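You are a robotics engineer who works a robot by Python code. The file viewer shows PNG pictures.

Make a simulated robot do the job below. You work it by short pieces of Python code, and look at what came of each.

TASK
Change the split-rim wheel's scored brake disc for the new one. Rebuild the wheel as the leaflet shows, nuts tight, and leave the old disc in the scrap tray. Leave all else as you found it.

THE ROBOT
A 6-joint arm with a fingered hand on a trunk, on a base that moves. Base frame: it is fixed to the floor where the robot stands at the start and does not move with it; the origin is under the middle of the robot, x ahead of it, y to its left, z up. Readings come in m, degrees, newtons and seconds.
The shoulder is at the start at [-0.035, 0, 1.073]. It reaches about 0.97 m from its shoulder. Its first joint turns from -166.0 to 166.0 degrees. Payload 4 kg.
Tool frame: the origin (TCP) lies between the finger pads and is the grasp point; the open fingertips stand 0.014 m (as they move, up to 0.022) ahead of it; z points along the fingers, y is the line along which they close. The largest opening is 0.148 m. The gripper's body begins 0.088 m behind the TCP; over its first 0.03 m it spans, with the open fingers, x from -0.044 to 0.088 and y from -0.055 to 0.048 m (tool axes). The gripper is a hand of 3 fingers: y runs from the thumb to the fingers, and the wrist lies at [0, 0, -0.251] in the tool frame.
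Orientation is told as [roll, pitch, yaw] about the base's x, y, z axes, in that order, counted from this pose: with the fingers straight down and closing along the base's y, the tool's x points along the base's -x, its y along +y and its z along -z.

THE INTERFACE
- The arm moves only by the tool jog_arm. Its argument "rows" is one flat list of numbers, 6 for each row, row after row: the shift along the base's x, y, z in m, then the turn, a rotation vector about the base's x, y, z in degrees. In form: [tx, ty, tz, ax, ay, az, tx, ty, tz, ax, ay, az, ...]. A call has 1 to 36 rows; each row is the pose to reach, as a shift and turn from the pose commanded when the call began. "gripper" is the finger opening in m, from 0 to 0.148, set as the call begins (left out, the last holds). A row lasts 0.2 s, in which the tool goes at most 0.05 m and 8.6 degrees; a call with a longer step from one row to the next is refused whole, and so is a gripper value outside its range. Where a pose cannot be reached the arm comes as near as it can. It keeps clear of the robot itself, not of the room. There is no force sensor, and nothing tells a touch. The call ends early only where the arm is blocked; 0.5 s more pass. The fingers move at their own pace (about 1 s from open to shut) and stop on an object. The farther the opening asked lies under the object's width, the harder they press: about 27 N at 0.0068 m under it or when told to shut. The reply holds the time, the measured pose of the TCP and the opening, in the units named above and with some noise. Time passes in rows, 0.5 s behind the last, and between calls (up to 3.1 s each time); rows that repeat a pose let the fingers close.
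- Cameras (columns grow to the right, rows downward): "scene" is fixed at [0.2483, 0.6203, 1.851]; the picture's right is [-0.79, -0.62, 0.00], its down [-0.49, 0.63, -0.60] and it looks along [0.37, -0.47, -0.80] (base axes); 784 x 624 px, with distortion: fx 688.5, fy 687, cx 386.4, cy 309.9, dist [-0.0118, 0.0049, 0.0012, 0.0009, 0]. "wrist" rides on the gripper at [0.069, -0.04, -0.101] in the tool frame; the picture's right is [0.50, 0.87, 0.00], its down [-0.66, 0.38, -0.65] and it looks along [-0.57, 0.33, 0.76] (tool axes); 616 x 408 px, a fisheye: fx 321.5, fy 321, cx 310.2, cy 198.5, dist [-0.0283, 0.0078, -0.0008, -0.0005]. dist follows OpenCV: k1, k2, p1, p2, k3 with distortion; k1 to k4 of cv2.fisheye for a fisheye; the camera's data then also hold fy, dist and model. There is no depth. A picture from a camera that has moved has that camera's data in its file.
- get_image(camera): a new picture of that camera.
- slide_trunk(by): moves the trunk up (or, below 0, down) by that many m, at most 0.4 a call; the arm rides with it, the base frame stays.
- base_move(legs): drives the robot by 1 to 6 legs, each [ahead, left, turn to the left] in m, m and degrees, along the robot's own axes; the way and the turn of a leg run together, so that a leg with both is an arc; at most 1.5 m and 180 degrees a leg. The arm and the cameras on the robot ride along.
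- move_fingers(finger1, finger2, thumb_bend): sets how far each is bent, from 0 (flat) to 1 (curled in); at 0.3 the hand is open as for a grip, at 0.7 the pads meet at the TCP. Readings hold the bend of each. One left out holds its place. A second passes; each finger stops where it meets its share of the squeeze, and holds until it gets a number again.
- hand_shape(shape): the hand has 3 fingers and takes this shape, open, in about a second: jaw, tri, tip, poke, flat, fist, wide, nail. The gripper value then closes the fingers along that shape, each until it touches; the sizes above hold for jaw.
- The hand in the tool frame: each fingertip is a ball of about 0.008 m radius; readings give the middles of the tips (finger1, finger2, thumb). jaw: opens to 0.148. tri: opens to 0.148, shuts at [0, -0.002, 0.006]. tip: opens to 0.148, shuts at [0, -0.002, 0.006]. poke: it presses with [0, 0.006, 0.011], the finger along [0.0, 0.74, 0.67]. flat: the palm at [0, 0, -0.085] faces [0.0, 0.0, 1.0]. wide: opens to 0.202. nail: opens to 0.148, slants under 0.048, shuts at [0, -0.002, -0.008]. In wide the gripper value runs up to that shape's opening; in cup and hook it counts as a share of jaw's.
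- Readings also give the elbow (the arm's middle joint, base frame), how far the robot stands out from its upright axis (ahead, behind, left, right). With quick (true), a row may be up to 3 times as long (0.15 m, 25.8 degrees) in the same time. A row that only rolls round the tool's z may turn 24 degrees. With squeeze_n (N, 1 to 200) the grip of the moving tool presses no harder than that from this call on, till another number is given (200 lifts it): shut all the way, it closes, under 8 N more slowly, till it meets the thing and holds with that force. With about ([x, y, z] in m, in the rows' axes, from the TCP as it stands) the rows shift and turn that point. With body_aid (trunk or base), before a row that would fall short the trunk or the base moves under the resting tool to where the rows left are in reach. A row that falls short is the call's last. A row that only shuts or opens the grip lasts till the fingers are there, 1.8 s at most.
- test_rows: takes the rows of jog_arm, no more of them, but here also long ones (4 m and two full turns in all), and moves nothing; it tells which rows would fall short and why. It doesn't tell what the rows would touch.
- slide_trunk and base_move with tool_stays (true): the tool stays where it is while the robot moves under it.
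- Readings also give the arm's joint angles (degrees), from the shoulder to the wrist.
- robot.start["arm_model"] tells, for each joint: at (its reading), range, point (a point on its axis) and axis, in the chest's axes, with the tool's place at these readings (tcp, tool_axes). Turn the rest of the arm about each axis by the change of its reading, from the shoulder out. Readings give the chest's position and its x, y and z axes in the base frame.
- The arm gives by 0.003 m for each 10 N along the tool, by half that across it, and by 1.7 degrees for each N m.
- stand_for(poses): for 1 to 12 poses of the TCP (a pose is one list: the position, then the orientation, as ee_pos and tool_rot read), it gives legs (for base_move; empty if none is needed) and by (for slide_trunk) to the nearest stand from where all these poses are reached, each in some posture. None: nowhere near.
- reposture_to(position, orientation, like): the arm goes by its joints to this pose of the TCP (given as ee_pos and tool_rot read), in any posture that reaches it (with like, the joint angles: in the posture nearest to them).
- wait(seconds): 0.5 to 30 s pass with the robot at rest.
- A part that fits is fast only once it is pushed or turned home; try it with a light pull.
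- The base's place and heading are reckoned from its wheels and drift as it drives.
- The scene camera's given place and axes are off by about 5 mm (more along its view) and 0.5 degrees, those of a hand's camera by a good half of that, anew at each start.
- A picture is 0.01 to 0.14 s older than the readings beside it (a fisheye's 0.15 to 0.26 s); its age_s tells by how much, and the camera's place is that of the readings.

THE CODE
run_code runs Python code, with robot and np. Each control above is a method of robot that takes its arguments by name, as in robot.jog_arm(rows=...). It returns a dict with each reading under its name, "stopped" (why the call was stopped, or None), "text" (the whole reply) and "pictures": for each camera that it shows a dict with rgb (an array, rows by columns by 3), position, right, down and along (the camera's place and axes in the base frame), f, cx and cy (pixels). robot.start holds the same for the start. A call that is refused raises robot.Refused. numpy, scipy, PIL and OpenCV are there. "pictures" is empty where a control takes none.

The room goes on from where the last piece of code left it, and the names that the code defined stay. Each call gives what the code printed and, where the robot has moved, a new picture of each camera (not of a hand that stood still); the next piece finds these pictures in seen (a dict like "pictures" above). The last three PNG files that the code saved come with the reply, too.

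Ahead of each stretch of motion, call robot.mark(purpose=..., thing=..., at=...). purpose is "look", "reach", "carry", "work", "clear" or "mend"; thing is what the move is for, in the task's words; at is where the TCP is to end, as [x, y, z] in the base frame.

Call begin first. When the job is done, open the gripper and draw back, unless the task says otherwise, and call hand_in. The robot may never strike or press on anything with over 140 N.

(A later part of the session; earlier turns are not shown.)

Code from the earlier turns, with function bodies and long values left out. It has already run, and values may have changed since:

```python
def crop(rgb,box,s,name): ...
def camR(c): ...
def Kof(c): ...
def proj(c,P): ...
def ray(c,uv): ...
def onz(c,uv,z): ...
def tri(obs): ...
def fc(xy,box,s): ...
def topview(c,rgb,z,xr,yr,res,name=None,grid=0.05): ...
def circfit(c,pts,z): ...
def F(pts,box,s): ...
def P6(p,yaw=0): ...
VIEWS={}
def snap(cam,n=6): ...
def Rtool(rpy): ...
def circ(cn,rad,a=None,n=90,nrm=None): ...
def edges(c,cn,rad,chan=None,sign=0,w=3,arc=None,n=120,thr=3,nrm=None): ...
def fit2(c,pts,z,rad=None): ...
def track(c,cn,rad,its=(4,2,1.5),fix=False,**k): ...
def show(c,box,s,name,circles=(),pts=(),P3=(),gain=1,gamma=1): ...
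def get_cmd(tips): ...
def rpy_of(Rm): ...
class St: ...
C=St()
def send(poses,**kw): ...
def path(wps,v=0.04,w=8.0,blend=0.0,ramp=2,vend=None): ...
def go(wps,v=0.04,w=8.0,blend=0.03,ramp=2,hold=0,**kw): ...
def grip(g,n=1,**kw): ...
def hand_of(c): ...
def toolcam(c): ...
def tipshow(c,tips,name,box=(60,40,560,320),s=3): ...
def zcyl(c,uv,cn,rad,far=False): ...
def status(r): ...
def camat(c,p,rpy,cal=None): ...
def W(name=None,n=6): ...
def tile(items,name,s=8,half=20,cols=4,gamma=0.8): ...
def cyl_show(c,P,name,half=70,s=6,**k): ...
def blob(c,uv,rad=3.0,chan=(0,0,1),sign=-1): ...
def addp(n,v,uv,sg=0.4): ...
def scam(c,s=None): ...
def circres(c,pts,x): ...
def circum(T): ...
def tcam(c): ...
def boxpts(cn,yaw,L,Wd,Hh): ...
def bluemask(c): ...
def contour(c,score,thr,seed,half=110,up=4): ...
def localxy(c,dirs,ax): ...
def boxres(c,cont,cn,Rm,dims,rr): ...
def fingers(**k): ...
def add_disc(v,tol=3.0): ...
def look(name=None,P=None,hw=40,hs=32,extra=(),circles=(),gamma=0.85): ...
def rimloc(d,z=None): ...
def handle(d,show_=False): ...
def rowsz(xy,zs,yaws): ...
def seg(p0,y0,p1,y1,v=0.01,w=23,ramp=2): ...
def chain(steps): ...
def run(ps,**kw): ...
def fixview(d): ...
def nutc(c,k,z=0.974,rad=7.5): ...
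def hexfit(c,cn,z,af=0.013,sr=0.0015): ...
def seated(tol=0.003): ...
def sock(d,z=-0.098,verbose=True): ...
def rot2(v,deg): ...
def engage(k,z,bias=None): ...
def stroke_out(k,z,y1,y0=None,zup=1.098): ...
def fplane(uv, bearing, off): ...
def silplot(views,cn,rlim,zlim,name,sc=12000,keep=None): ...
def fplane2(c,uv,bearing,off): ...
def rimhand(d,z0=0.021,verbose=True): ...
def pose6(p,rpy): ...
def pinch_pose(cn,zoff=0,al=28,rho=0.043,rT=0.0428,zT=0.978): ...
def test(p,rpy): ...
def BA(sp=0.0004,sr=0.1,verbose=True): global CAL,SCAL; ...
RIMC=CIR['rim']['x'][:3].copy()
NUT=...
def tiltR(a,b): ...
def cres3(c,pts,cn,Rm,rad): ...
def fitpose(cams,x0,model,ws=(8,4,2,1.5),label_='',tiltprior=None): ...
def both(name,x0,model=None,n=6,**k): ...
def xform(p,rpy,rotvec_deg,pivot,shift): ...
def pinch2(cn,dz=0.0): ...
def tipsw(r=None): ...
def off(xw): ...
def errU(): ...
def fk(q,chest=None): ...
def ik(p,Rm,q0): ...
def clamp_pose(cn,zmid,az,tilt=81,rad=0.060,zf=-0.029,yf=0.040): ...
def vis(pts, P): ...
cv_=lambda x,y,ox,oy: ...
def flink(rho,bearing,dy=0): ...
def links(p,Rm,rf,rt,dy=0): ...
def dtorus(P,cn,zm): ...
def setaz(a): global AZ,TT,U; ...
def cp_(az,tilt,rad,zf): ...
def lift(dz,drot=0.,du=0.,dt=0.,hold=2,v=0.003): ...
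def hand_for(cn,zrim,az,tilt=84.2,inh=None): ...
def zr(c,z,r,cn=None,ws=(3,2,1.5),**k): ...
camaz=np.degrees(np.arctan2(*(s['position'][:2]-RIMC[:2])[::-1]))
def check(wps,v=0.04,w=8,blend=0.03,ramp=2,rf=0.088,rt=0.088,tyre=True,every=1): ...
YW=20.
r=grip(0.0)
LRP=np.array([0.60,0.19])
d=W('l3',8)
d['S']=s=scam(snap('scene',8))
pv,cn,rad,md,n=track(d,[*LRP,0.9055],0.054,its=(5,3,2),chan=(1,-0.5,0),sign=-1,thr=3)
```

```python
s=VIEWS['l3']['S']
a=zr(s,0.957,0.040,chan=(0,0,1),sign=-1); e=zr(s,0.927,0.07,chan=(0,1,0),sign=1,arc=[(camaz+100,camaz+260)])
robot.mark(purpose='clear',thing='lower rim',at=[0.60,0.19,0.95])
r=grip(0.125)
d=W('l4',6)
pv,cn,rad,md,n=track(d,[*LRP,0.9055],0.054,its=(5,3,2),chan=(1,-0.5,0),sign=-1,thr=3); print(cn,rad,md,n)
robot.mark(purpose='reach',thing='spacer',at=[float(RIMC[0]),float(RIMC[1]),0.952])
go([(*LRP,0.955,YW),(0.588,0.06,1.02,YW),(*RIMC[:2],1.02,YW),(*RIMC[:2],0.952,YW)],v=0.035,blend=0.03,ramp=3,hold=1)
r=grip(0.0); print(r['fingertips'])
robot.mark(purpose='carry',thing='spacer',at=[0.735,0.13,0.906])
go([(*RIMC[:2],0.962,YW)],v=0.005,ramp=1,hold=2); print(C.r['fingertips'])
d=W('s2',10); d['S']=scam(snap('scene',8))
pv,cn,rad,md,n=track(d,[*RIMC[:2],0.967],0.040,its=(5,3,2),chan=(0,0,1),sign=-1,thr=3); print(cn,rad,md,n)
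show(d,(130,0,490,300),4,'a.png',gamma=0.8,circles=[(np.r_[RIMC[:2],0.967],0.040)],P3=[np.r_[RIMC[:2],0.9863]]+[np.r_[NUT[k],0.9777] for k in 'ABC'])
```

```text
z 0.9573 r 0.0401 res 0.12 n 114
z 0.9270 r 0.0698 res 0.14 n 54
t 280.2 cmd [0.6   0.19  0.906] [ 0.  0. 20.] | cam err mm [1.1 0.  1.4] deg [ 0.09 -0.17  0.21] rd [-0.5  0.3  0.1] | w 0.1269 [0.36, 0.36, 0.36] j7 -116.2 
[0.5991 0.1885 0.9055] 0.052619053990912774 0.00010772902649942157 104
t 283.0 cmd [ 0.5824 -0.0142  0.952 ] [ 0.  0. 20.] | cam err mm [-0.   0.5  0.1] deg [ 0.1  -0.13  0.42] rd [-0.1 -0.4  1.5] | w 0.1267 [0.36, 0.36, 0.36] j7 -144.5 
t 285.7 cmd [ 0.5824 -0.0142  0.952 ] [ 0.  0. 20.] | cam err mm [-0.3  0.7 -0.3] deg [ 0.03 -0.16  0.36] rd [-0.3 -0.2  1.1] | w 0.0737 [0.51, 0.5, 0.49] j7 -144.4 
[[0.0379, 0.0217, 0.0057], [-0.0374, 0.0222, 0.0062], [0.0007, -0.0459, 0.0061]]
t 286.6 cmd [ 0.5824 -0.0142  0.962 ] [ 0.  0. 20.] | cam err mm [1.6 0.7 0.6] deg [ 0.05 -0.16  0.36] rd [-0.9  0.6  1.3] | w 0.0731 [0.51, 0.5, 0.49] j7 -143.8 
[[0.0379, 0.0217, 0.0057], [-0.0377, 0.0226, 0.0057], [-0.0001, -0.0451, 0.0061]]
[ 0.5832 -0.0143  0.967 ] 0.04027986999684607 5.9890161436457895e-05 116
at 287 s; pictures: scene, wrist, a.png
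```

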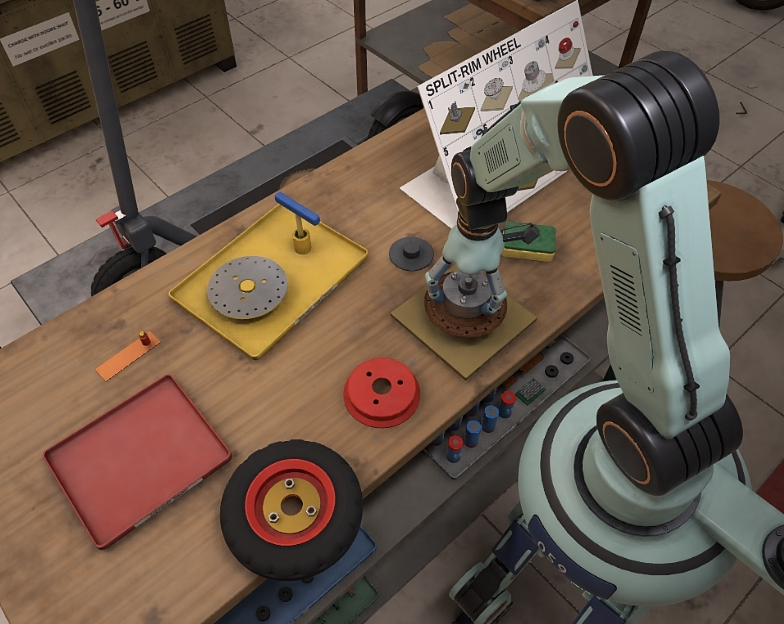

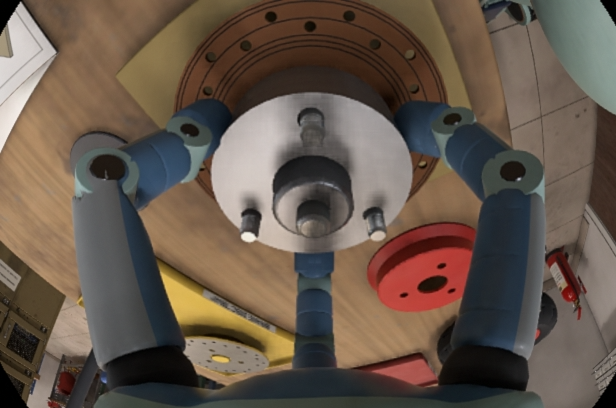

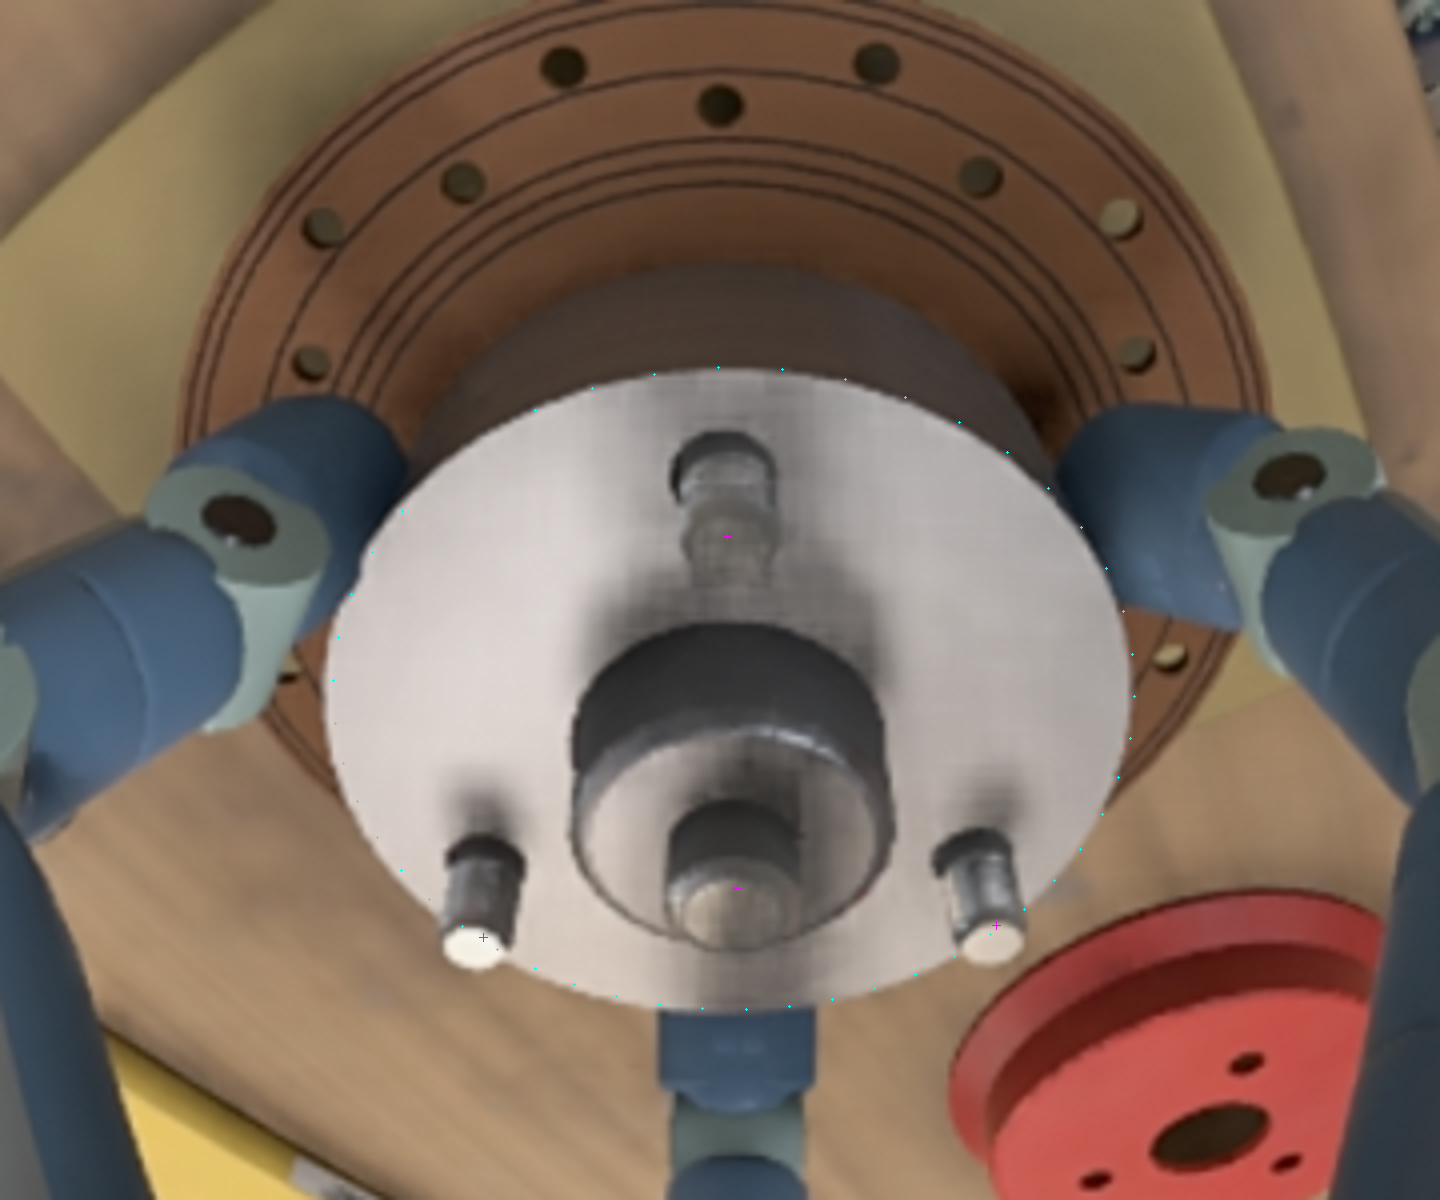

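```python
SPP=np.array([0.735,0.13])
go([(*RIMC[:2],1.035,YW),(*SPP,1.0,YW),(*SPP,0.916,YW)],v=0.03,blend=0.014,ramp=3)
go([(*SPP,0.904,YW)],v=0.005,ramp=1,hold=2)
d=W('s3',8); d['S']=s=scam(snap('scene',8))
pv,cn,rad,md,n=track(d,[*SPP,0.9093],0.040,its=(5,3,2),chan=(0,0,1),sign=-1,thr=3); print(cn,rad,md,n)
show(d,(130,0,490,300),3,'a.png',gamma=0.8,circles=[(np.r_[SPP,0.9093],0.040)])
show(s,(410,250,520,360),10,'b.png',gamma=0.8)
```

```text
t 289.9 cmd [0.735 0.13  0.916] [ 0.  0. 20.] | cam err mm [ 1.5  0.3 -0.4] deg [ 0.16 -0.12  0.25] rd [ 0.9 -0.5 -1.1] | w 0.0733 [0.51, 0.5, 0.49] j7 -119.6 
t 290.9 cmd [0.735 0.13  0.904] [ 0.  0. 20.] | cam err mm [2.5 1.9 0.7] deg [ 0.08 -0.28  0.35] rd [1.2 0.  0.9] | w 0.0736 [0.51, 0.5, 0.49] j7 -119.8 
[0.7362 0.1296 0.9093] 0.040189770340771945 5.689365265124091e-05 119
at 291 s; pictures: scene, wrist, a.png, b.png
```

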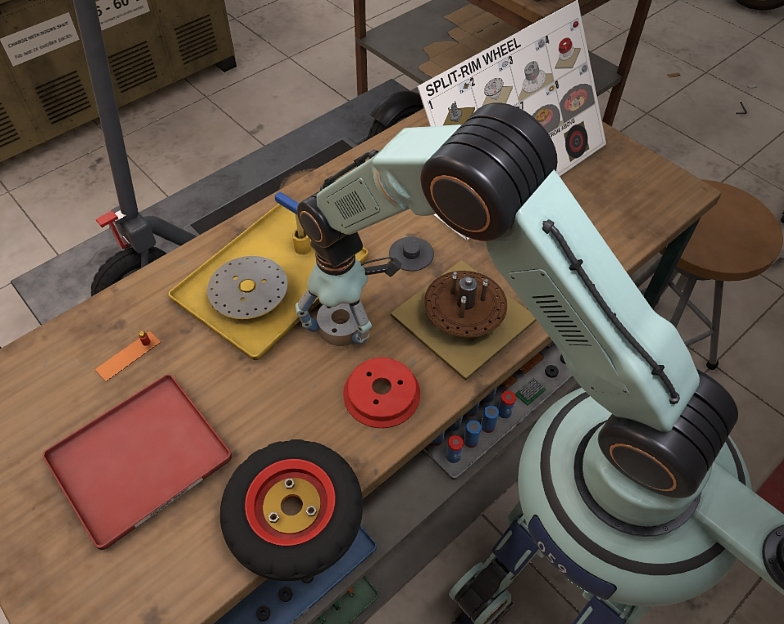

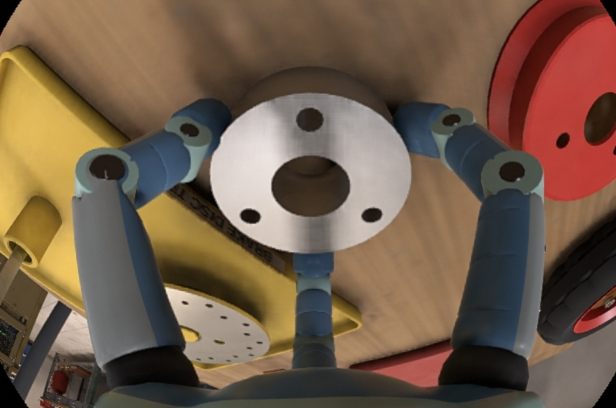

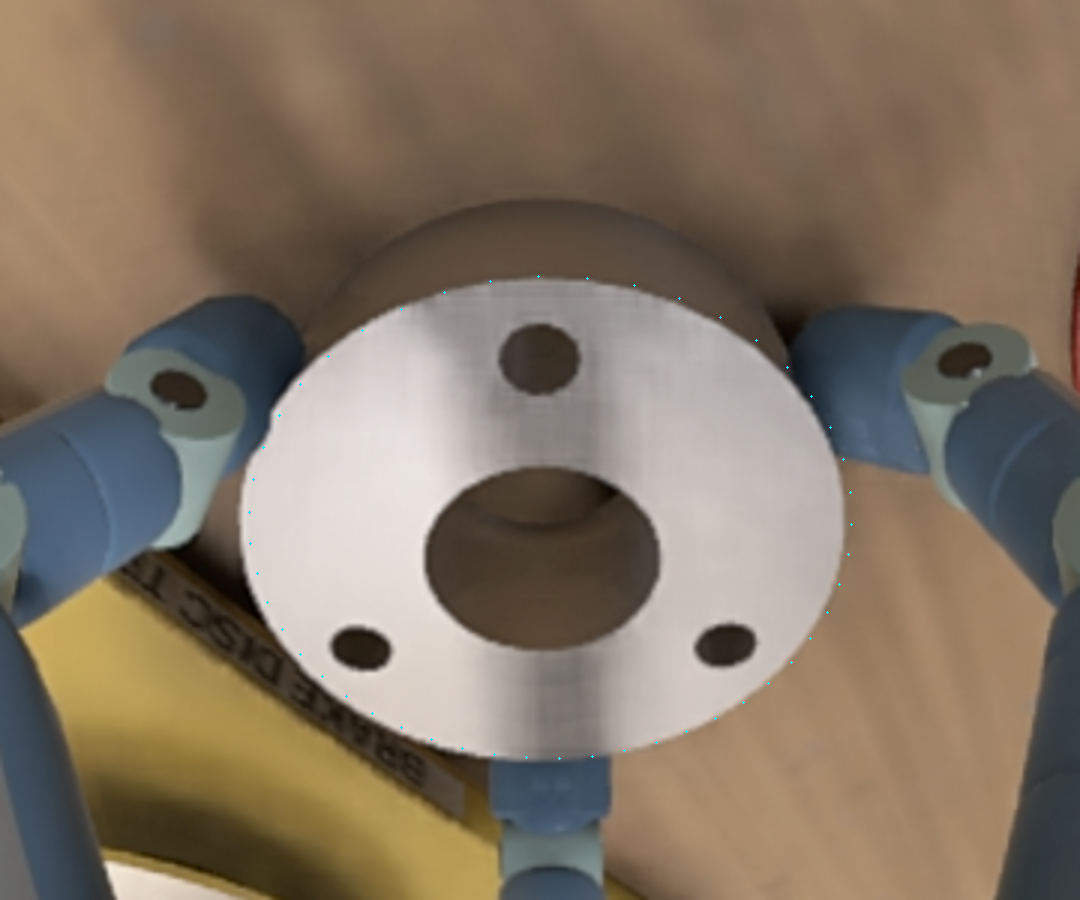

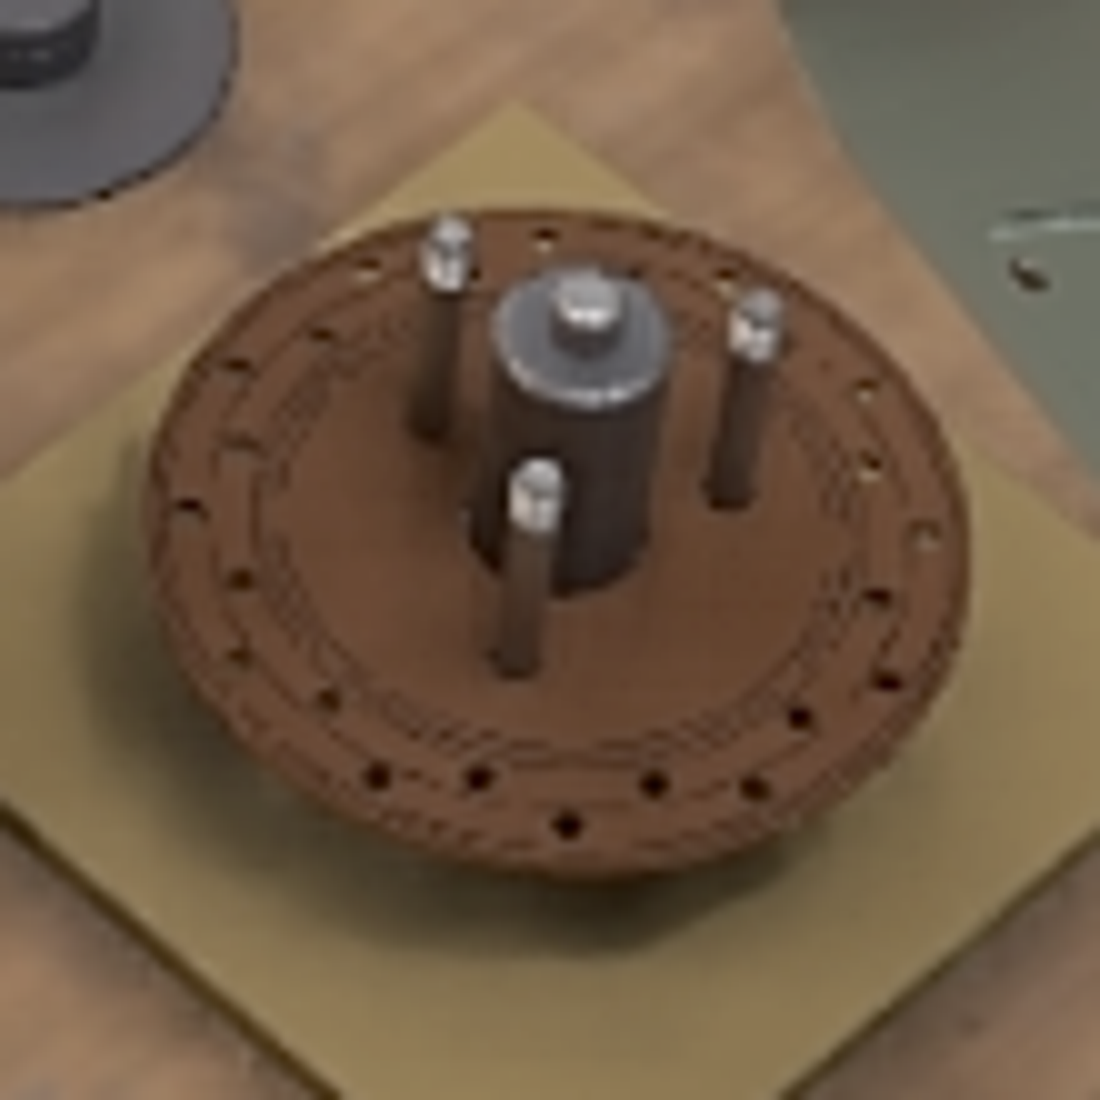

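```python
robot.mark(purpose='clear',thing='spacer',at=[0.735,0.13,0.95])
r=grip(0.098)
d=W('s4',6)
pv,cn,rad,md,n=track(d,[*SPP,0.9093],0.040,its=(5,3,2),chan=(0,0,1),sign=-1,thr=3); print(cn,rad,md,n)
robot.mark(purpose='reach',thing='scored brake disc',at=[float(RIMC[0]),float(RIMC[1]),0.9295])
ps=path([(*SPP,0.96,YW),(0.63,0.03,1.02,YW),(*RIMC[:2],1.01,YW),(*RIMC[:2],0.9295,YW)],v=0.035,blend=0.03,ramp=3)
send(ps[:3]); send(ps[3:]+[ps[-1]]*2,gripper=0.166)
d=W('d0',8); d['S']=scam(snap('scene',8))
pv,cn,rad,md,n=track(d,[*RIMC[:2],0.927],0.070,its=(5,3,2),chan=(0,1,0),sign=1,thr=3); print(cn,rad,md,n); print(C.r['fingertips'])
show(d,(0,0,616,408),2.5,'a.png',gamma=0.8,circles=[(np.r_[RIMC[:2],0.927],0.070)],P3=[np.r_[RIMC[:2],0.9863]]+[np.r_[NUT[k],0.9777] for k in 'ABC'])
```

```text
t 291.9 cmd [0.735 0.13  0.904] [ 0.  0. 20.] | cam err mm [2.2 1.4 0.3] deg [ 0.11 -0.21  0.33] rd [0.1 1.1 0.5] | w 0.0977 [0.43, 0.43, 0.44] j7 -119.8 
[0.7368 0.1304 0.9093] 0.04067564241357307 5.23925608572097e-05 120
t 293.0 cmd [0.7223 0.1179 0.9664] [ 0.  0. 20.] | cam err mm [2.7 0.4 0.7] deg [-0.   -0.31  0.34] rd [ 1.7 -0.6  0.5] | w 0.0977 [0.43, 0.43, 0.44] j7 -120.4 
t 295.2 cmd [ 0.5824 -0.0142  0.9295] [ 0.  0. 20.] | cam err mm [ 0.8 -0.3  0.3] deg [ 0.05 -0.2   0.29] rd [-0.2  0.8  0.7] | w 0.167 [0.22, 0.22, 0.19] j7 -145.6 
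[ 0.5822 -0.0141  0.927 ] 0.06887157923610188 9.752265188148201e-05 95
[[0.0784, 0.0461, -0.0006], [-0.0794, 0.0462, 0.0014], [-0.0002, -0.0909, 0.0001]]
at 295 s; pictures: scene, wrist, a.png
```

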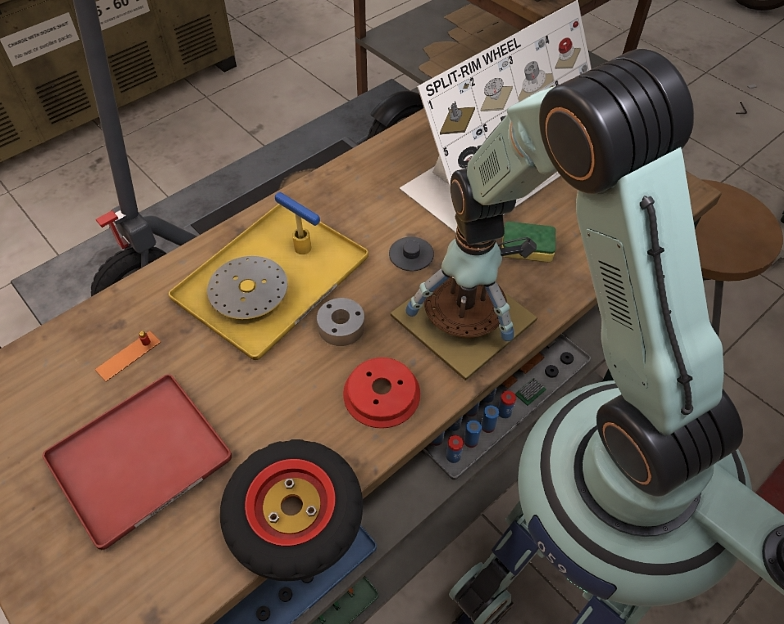

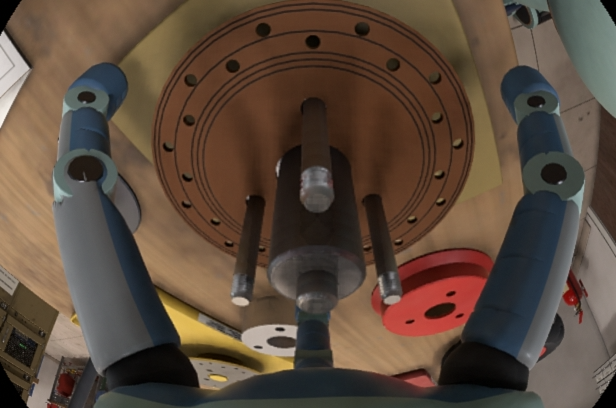

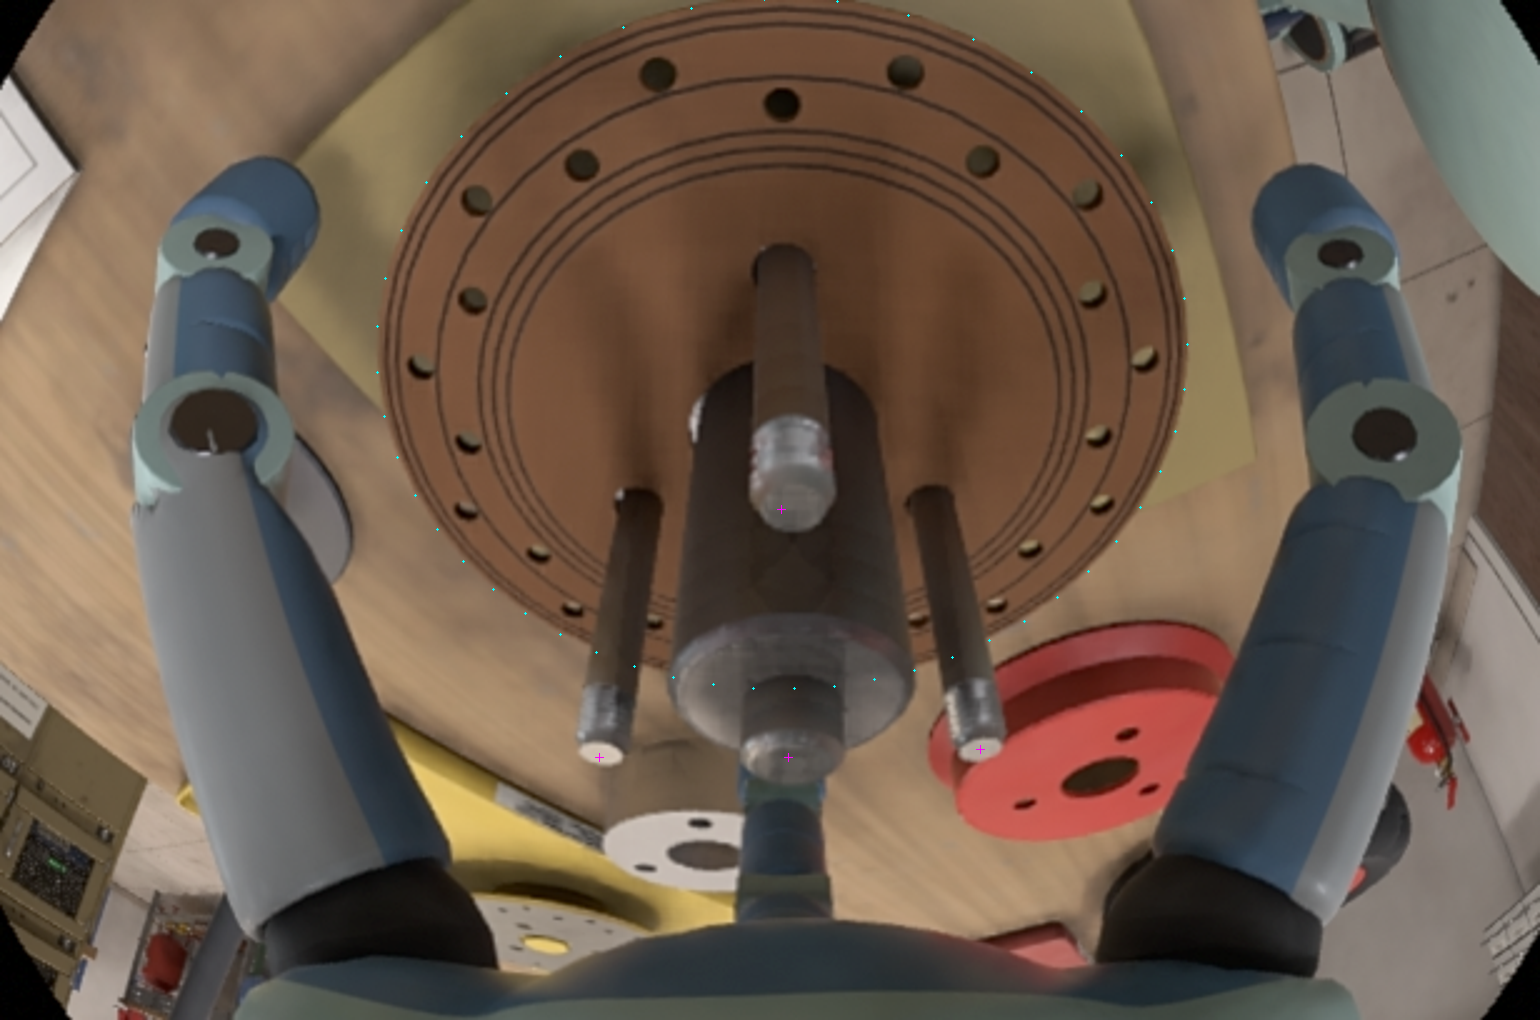

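```python
r=grip(0.0); print(r['fingertips'])
robot.mark(purpose='carry',thing='scored brake disc',at=[0.815,0.505,0.90])
go([(*RIMC[:2],0.9415,YW)],v=0.006,ramp=1,hold=2); print(C.r['fingertips'])
d=W('d2',10); d['S']=scam(snap('scene',8))
DISC=[dict(dz=0,r=0.070,chan=(0,1,0),sign=1,thr=3)]
x=fitpose([d],np.r_[RIMC[:2],0.9385],DISC,ws=(3,2,1.5),label_='disc')
show(d,(0,0,616,408),2.5,'a.png',gamma=0.8,circles=[(x[:3],0.070)],P3=[np.r_[RIMC[:2],0.9863]]+[np.r_[NUT[k],0.9777] for k in 'ABC'])
```

```text
t 296.9 cmd [ 0.5824 -0.0142  0.9295] [ 0.  0. 20.] | cam err mm [0.5 0.  0.5] deg [ 0.01 -0.22  0.19] rd [-0.4  1.2  0.9] | w 0.1365 [0.35, 0.34, 0.33] j7 -145.4 
[[0.063, 0.0368, 0.0077], [-0.0635, 0.0381, 0.006], [-0.0001, -0.0749, 0.0073]]
t 297.9 cmd [ 0.5824 -0.0142  0.9415] [ 0.  0. 20.] | cam err mm [-0.1  2.5 -1.4] deg [ 0.2  -0.24  0.13] rd [-1.1  1.  -2.5] | w 0.1347 [0.35, 0.35, 0.33] j7 -144.9 
[[0.0631, 0.0357, 0.0064], [-0.0626, 0.0379, 0.0053], [-0.0003, -0.0768, 0.007]]
disc centre [ 0.583  -0.0146  0.9374] lean deg (x,y) [0.07 0.21] (out,side) [-0.03 -0.22] res 0.13 82
at 298 s; pictures: scene, wrist, a.png
```

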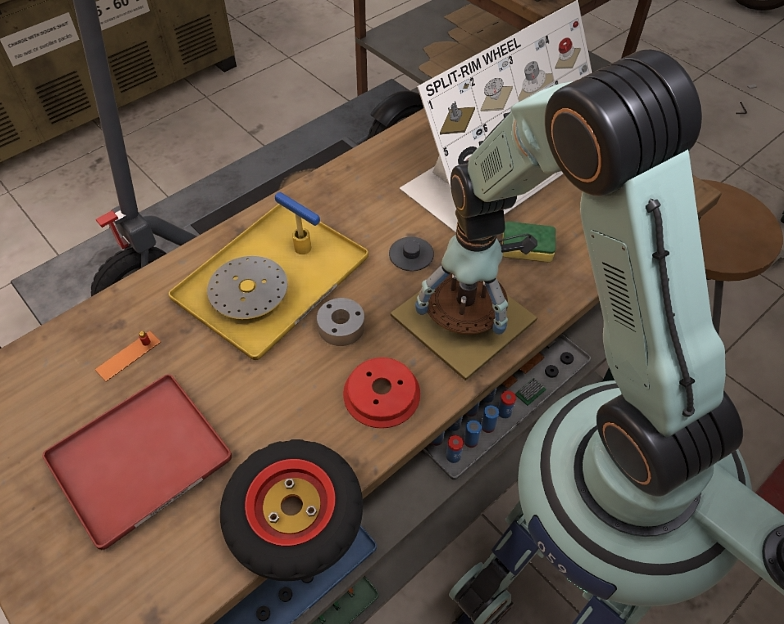

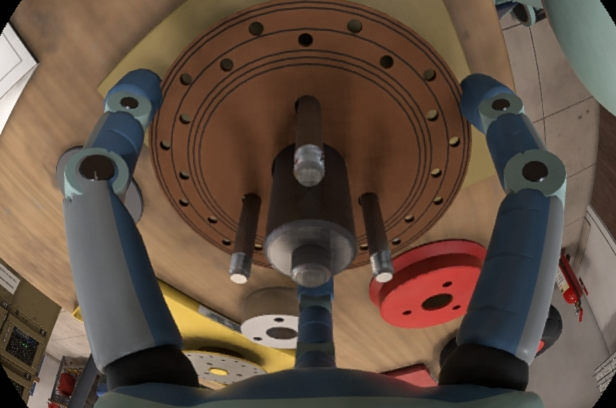

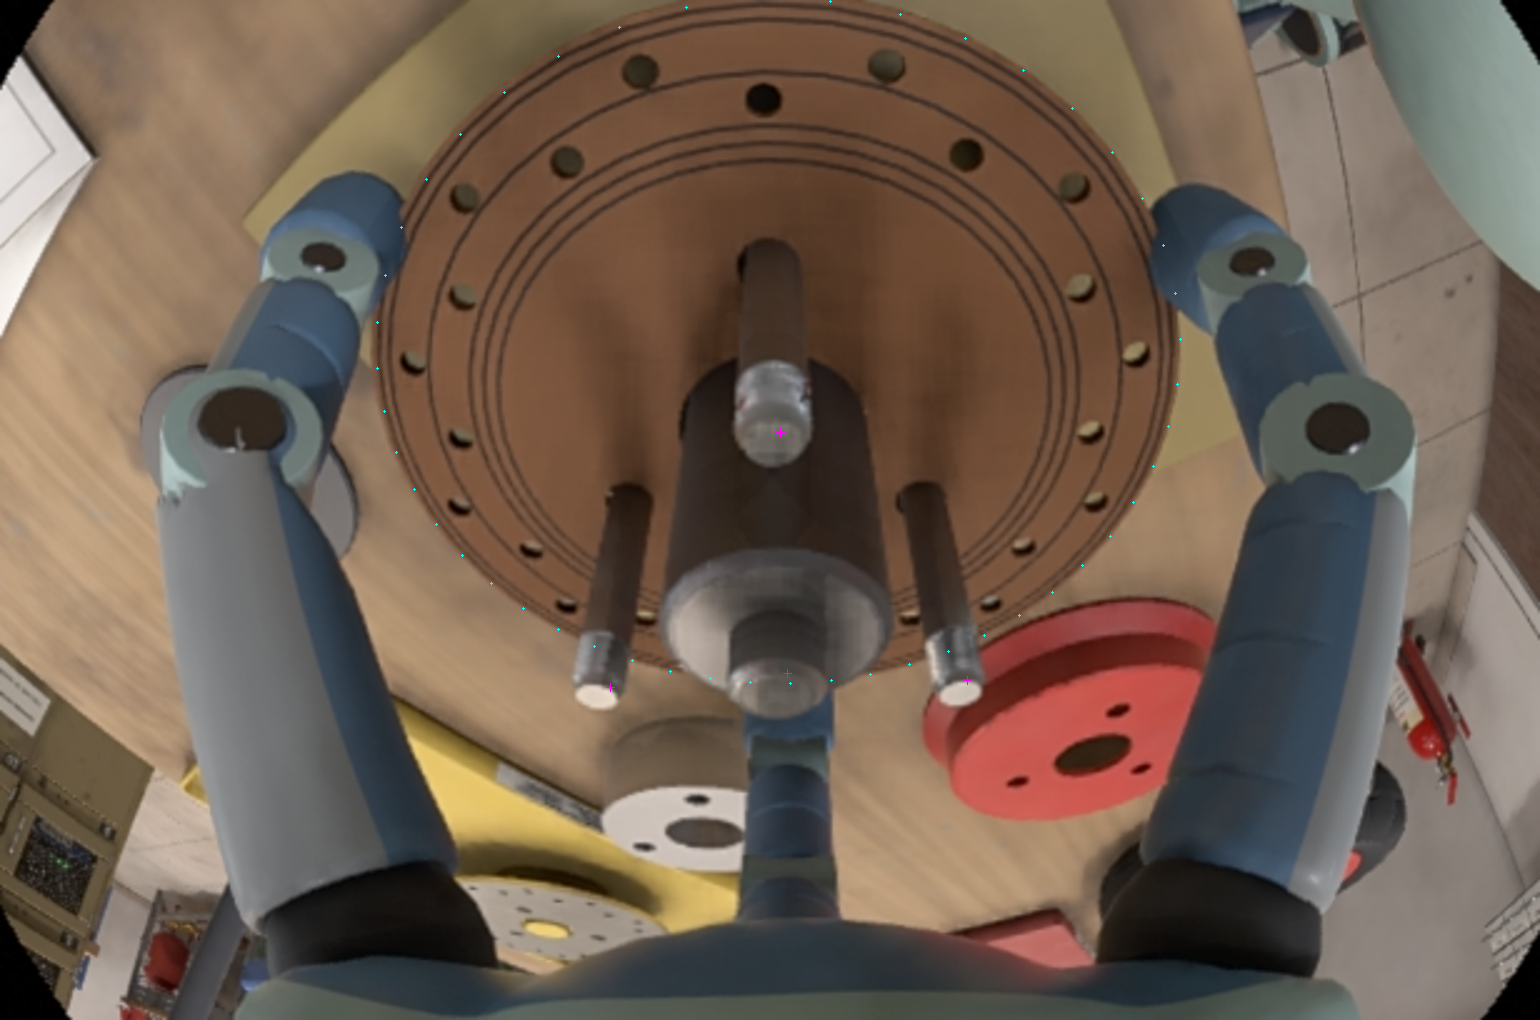

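```python
SCR=np.array([0.814,0.506]); cl=RIMC[:2]+[-0.0006,0.0004]
test([*SCR,0.97],[0,0,48]); test([*SCR,0.90],[0,0,48])
go([(*cl,1.0,YW)],v=0.018,ramp=2,blend=0)
d=W('d3',6); x=fitpose([d],np.r_[cl,0.996],DISC,ws=(3,2,1.5),label_='disc'); print(C.r['fingertips'])
assert abs(x[2]-0.996)<0.006
go([(*cl,1.03,YW),(0.80,0.475,0.985,46),(*SCR,0.96,48),(*SCR,0.918,48)],v=0.04,blend=0.02,ramp=3,hold=1)
d=W('d4',6); d['S']=s=scam(snap('scene',6))
show(d,(0,0,616,408),2.5,'a.png',gamma=0.8); show(s,(20,350,260,570),5,'b.png',gamma=0.8)
```

```text
every row is in reach
fingertips at the last pose, as now bent (base frame): [[0.745, 0.483, 0.963], [0.828, 0.578, 0.964], [0.871, 0.455, 0.963]]
every row is in reach
fingertips at the last pose, as now bent (base frame): [[0.745, 0.483, 0.893], [0.828, 0.578, 0.894], [0.871, 0.455, 0.893]]
t 299.4 cmd [ 0.5818 -0.0138  1.    ] [ 0.  0. 20.] | cam err mm [ 1.2  0.5 -0.4] deg [ 0.01 -0.21  0.3 ] rd [-0.3  0.7  0.5] | w 0.1342 [0.36, 0.35, 0.33] j7 -142.6 
disc centre [ 0.5827 -0.0135  0.9938] lean deg (x,y) [-1.87 -0.11] (out,side) [1.82 0.46] res 0.22 87
[[0.062, 0.0347, 0.0075], [-0.0645, 0.036, 0.0067], [0.0006, -0.0772, 0.0069]]
t 303.8 cmd [0.814 0.506 0.918] [ 0.  0. 48.] | cam err mm [ 0.2  0.5 -1.3] deg [-0.06 -0.24  0.18] rd [ 0.3 -0.9 -1.5] | w 0.0558 [0.63, 0.63, 0.47] j7 -107.9
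at 304 s; pictures: scene, wrist, a.png, b.png
```

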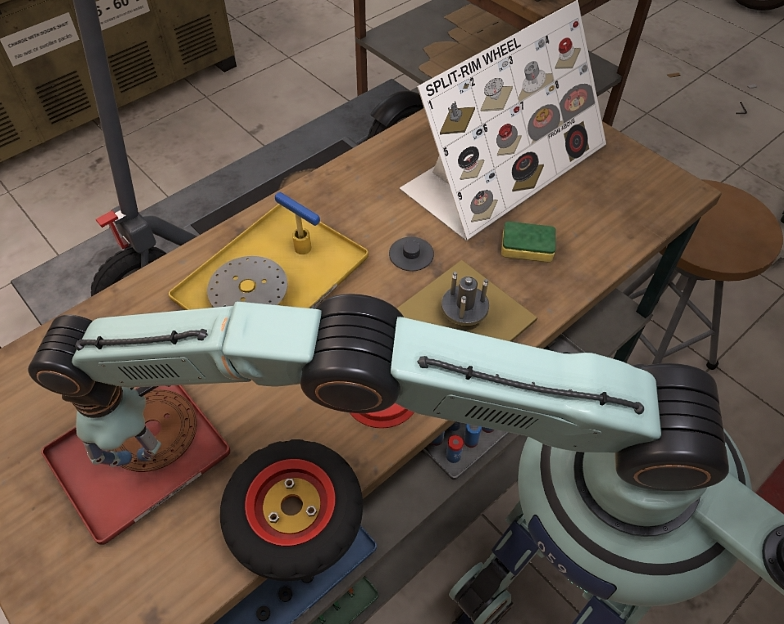

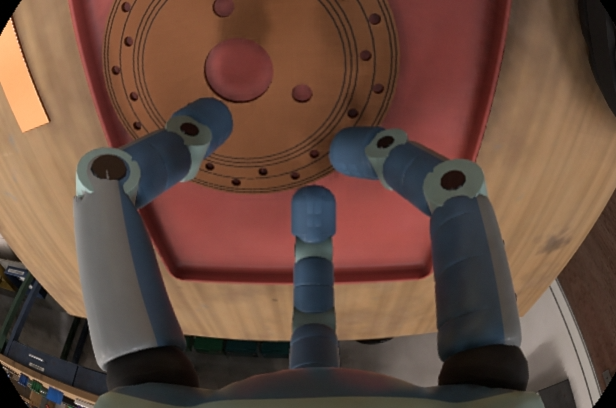

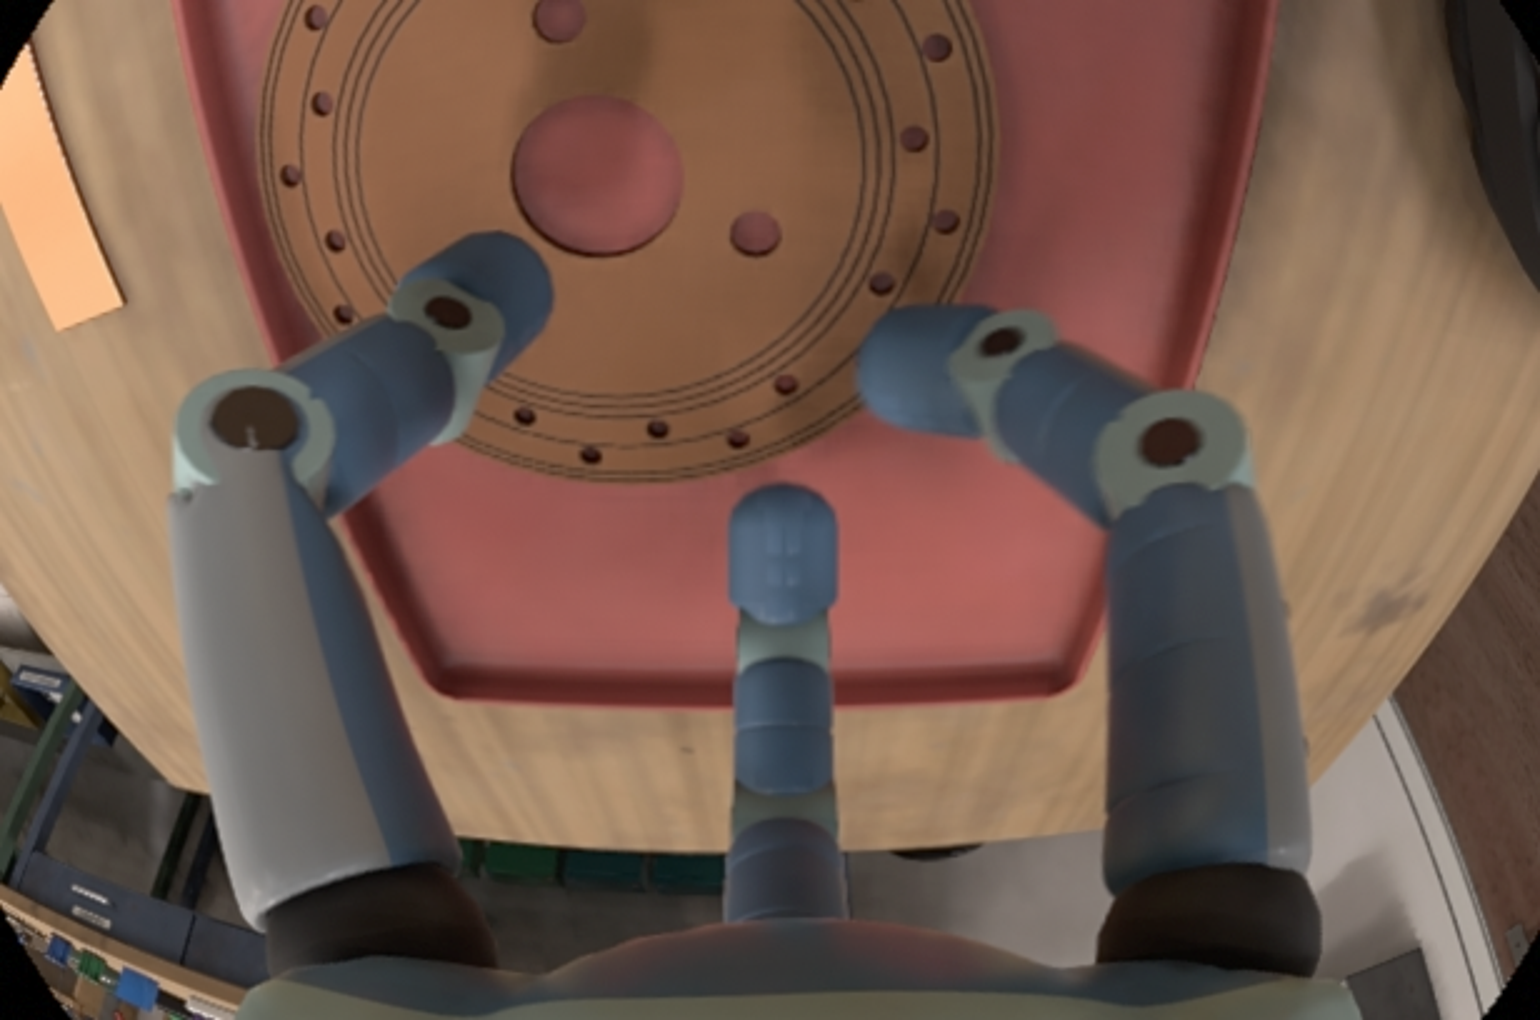

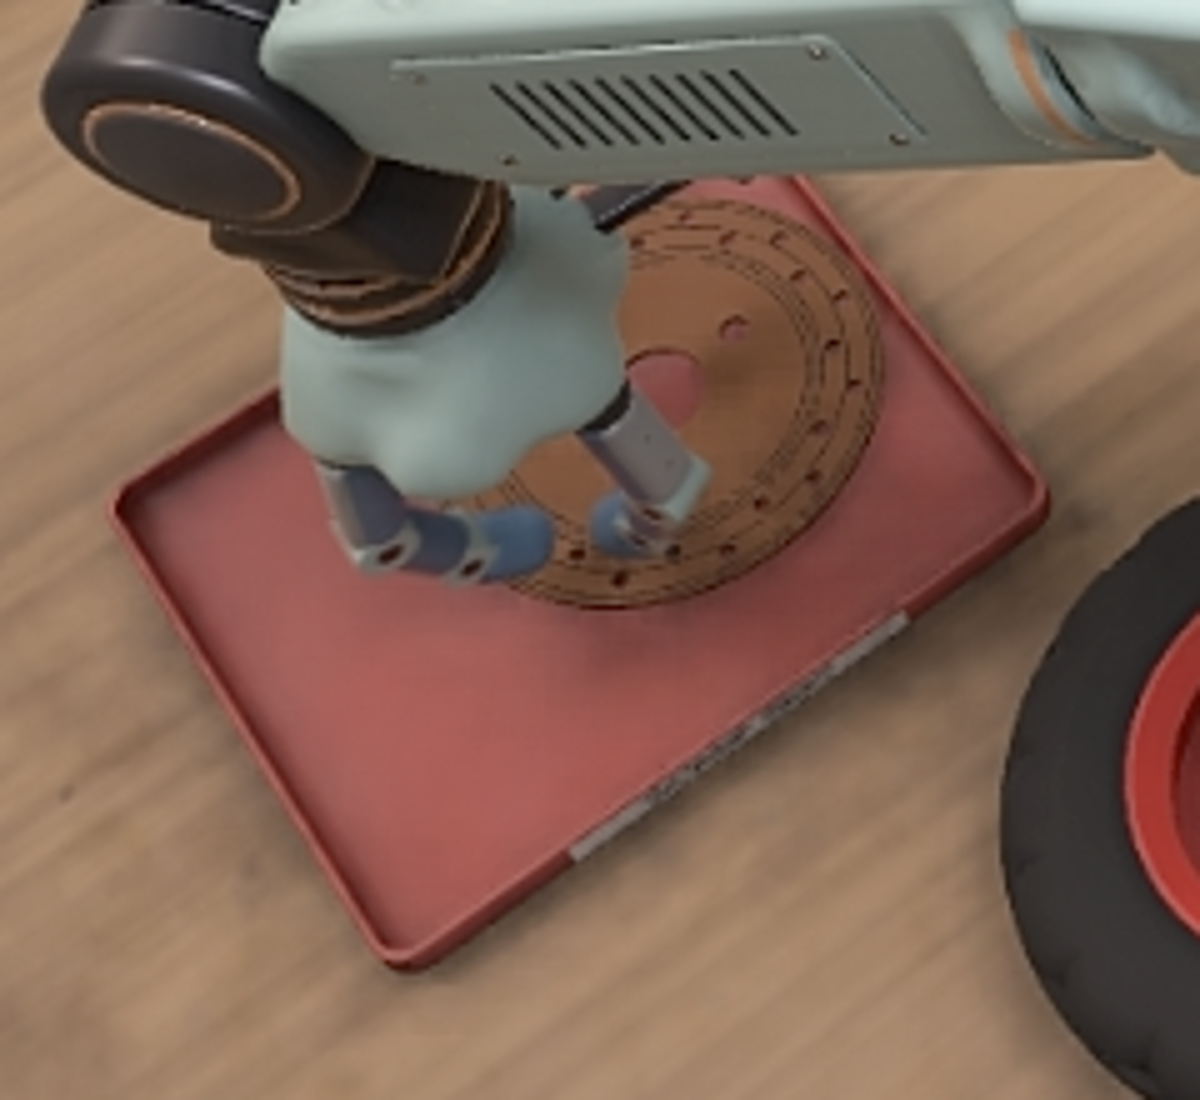

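```python
ND=np.array([0.910,0.180]); NZ=0.9097
robot.mark(purpose='reach',thing='new brake disc',at=[0.91,0.18,0.903])
go([(*SCR,0.975,48),(0.90,0.21,0.985,30),(*ND,0.95,28)],v=0.04,blend=0.03,ramp=3,hold=3,gripper=0.168)
d=W('n0',10); d['S']=s=scam(snap('scene',8))
NDM=[dict(dz=0,r=0.070,chan=(0,0,1),sign=-1,thr=4)]
x=fitpose([d],np.r_[ND,NZ],NDM,ws=(6,3,2,1.5),label_='new disc')
show(d,(0,0,616,408),2.5,'a.png',gamma=0.9,circles=[(x[:3],0.070)]); show(s,(20,350,260,570),4,'b.png',gamma=0.8)
```

```text
t 307.5 cmd [0.91 0.18 0.95] [ 0.  0. 28.] | cam err mm [0.8 1.  0.1] deg [-0.08 -0.2   0.11] rd [-0.7 -0.8  0.7] | w 0.1675 [0.22, 0.22, 0.15] j7 -117.2 
new disc centre [0.909  0.1798 0.9096] lean deg (x,y) [0.04 0.2 ] (out,side) [-0.  -0.2] res 0.1 106
at 308 s; pictures: scene, wrist, a.png, b.png
```

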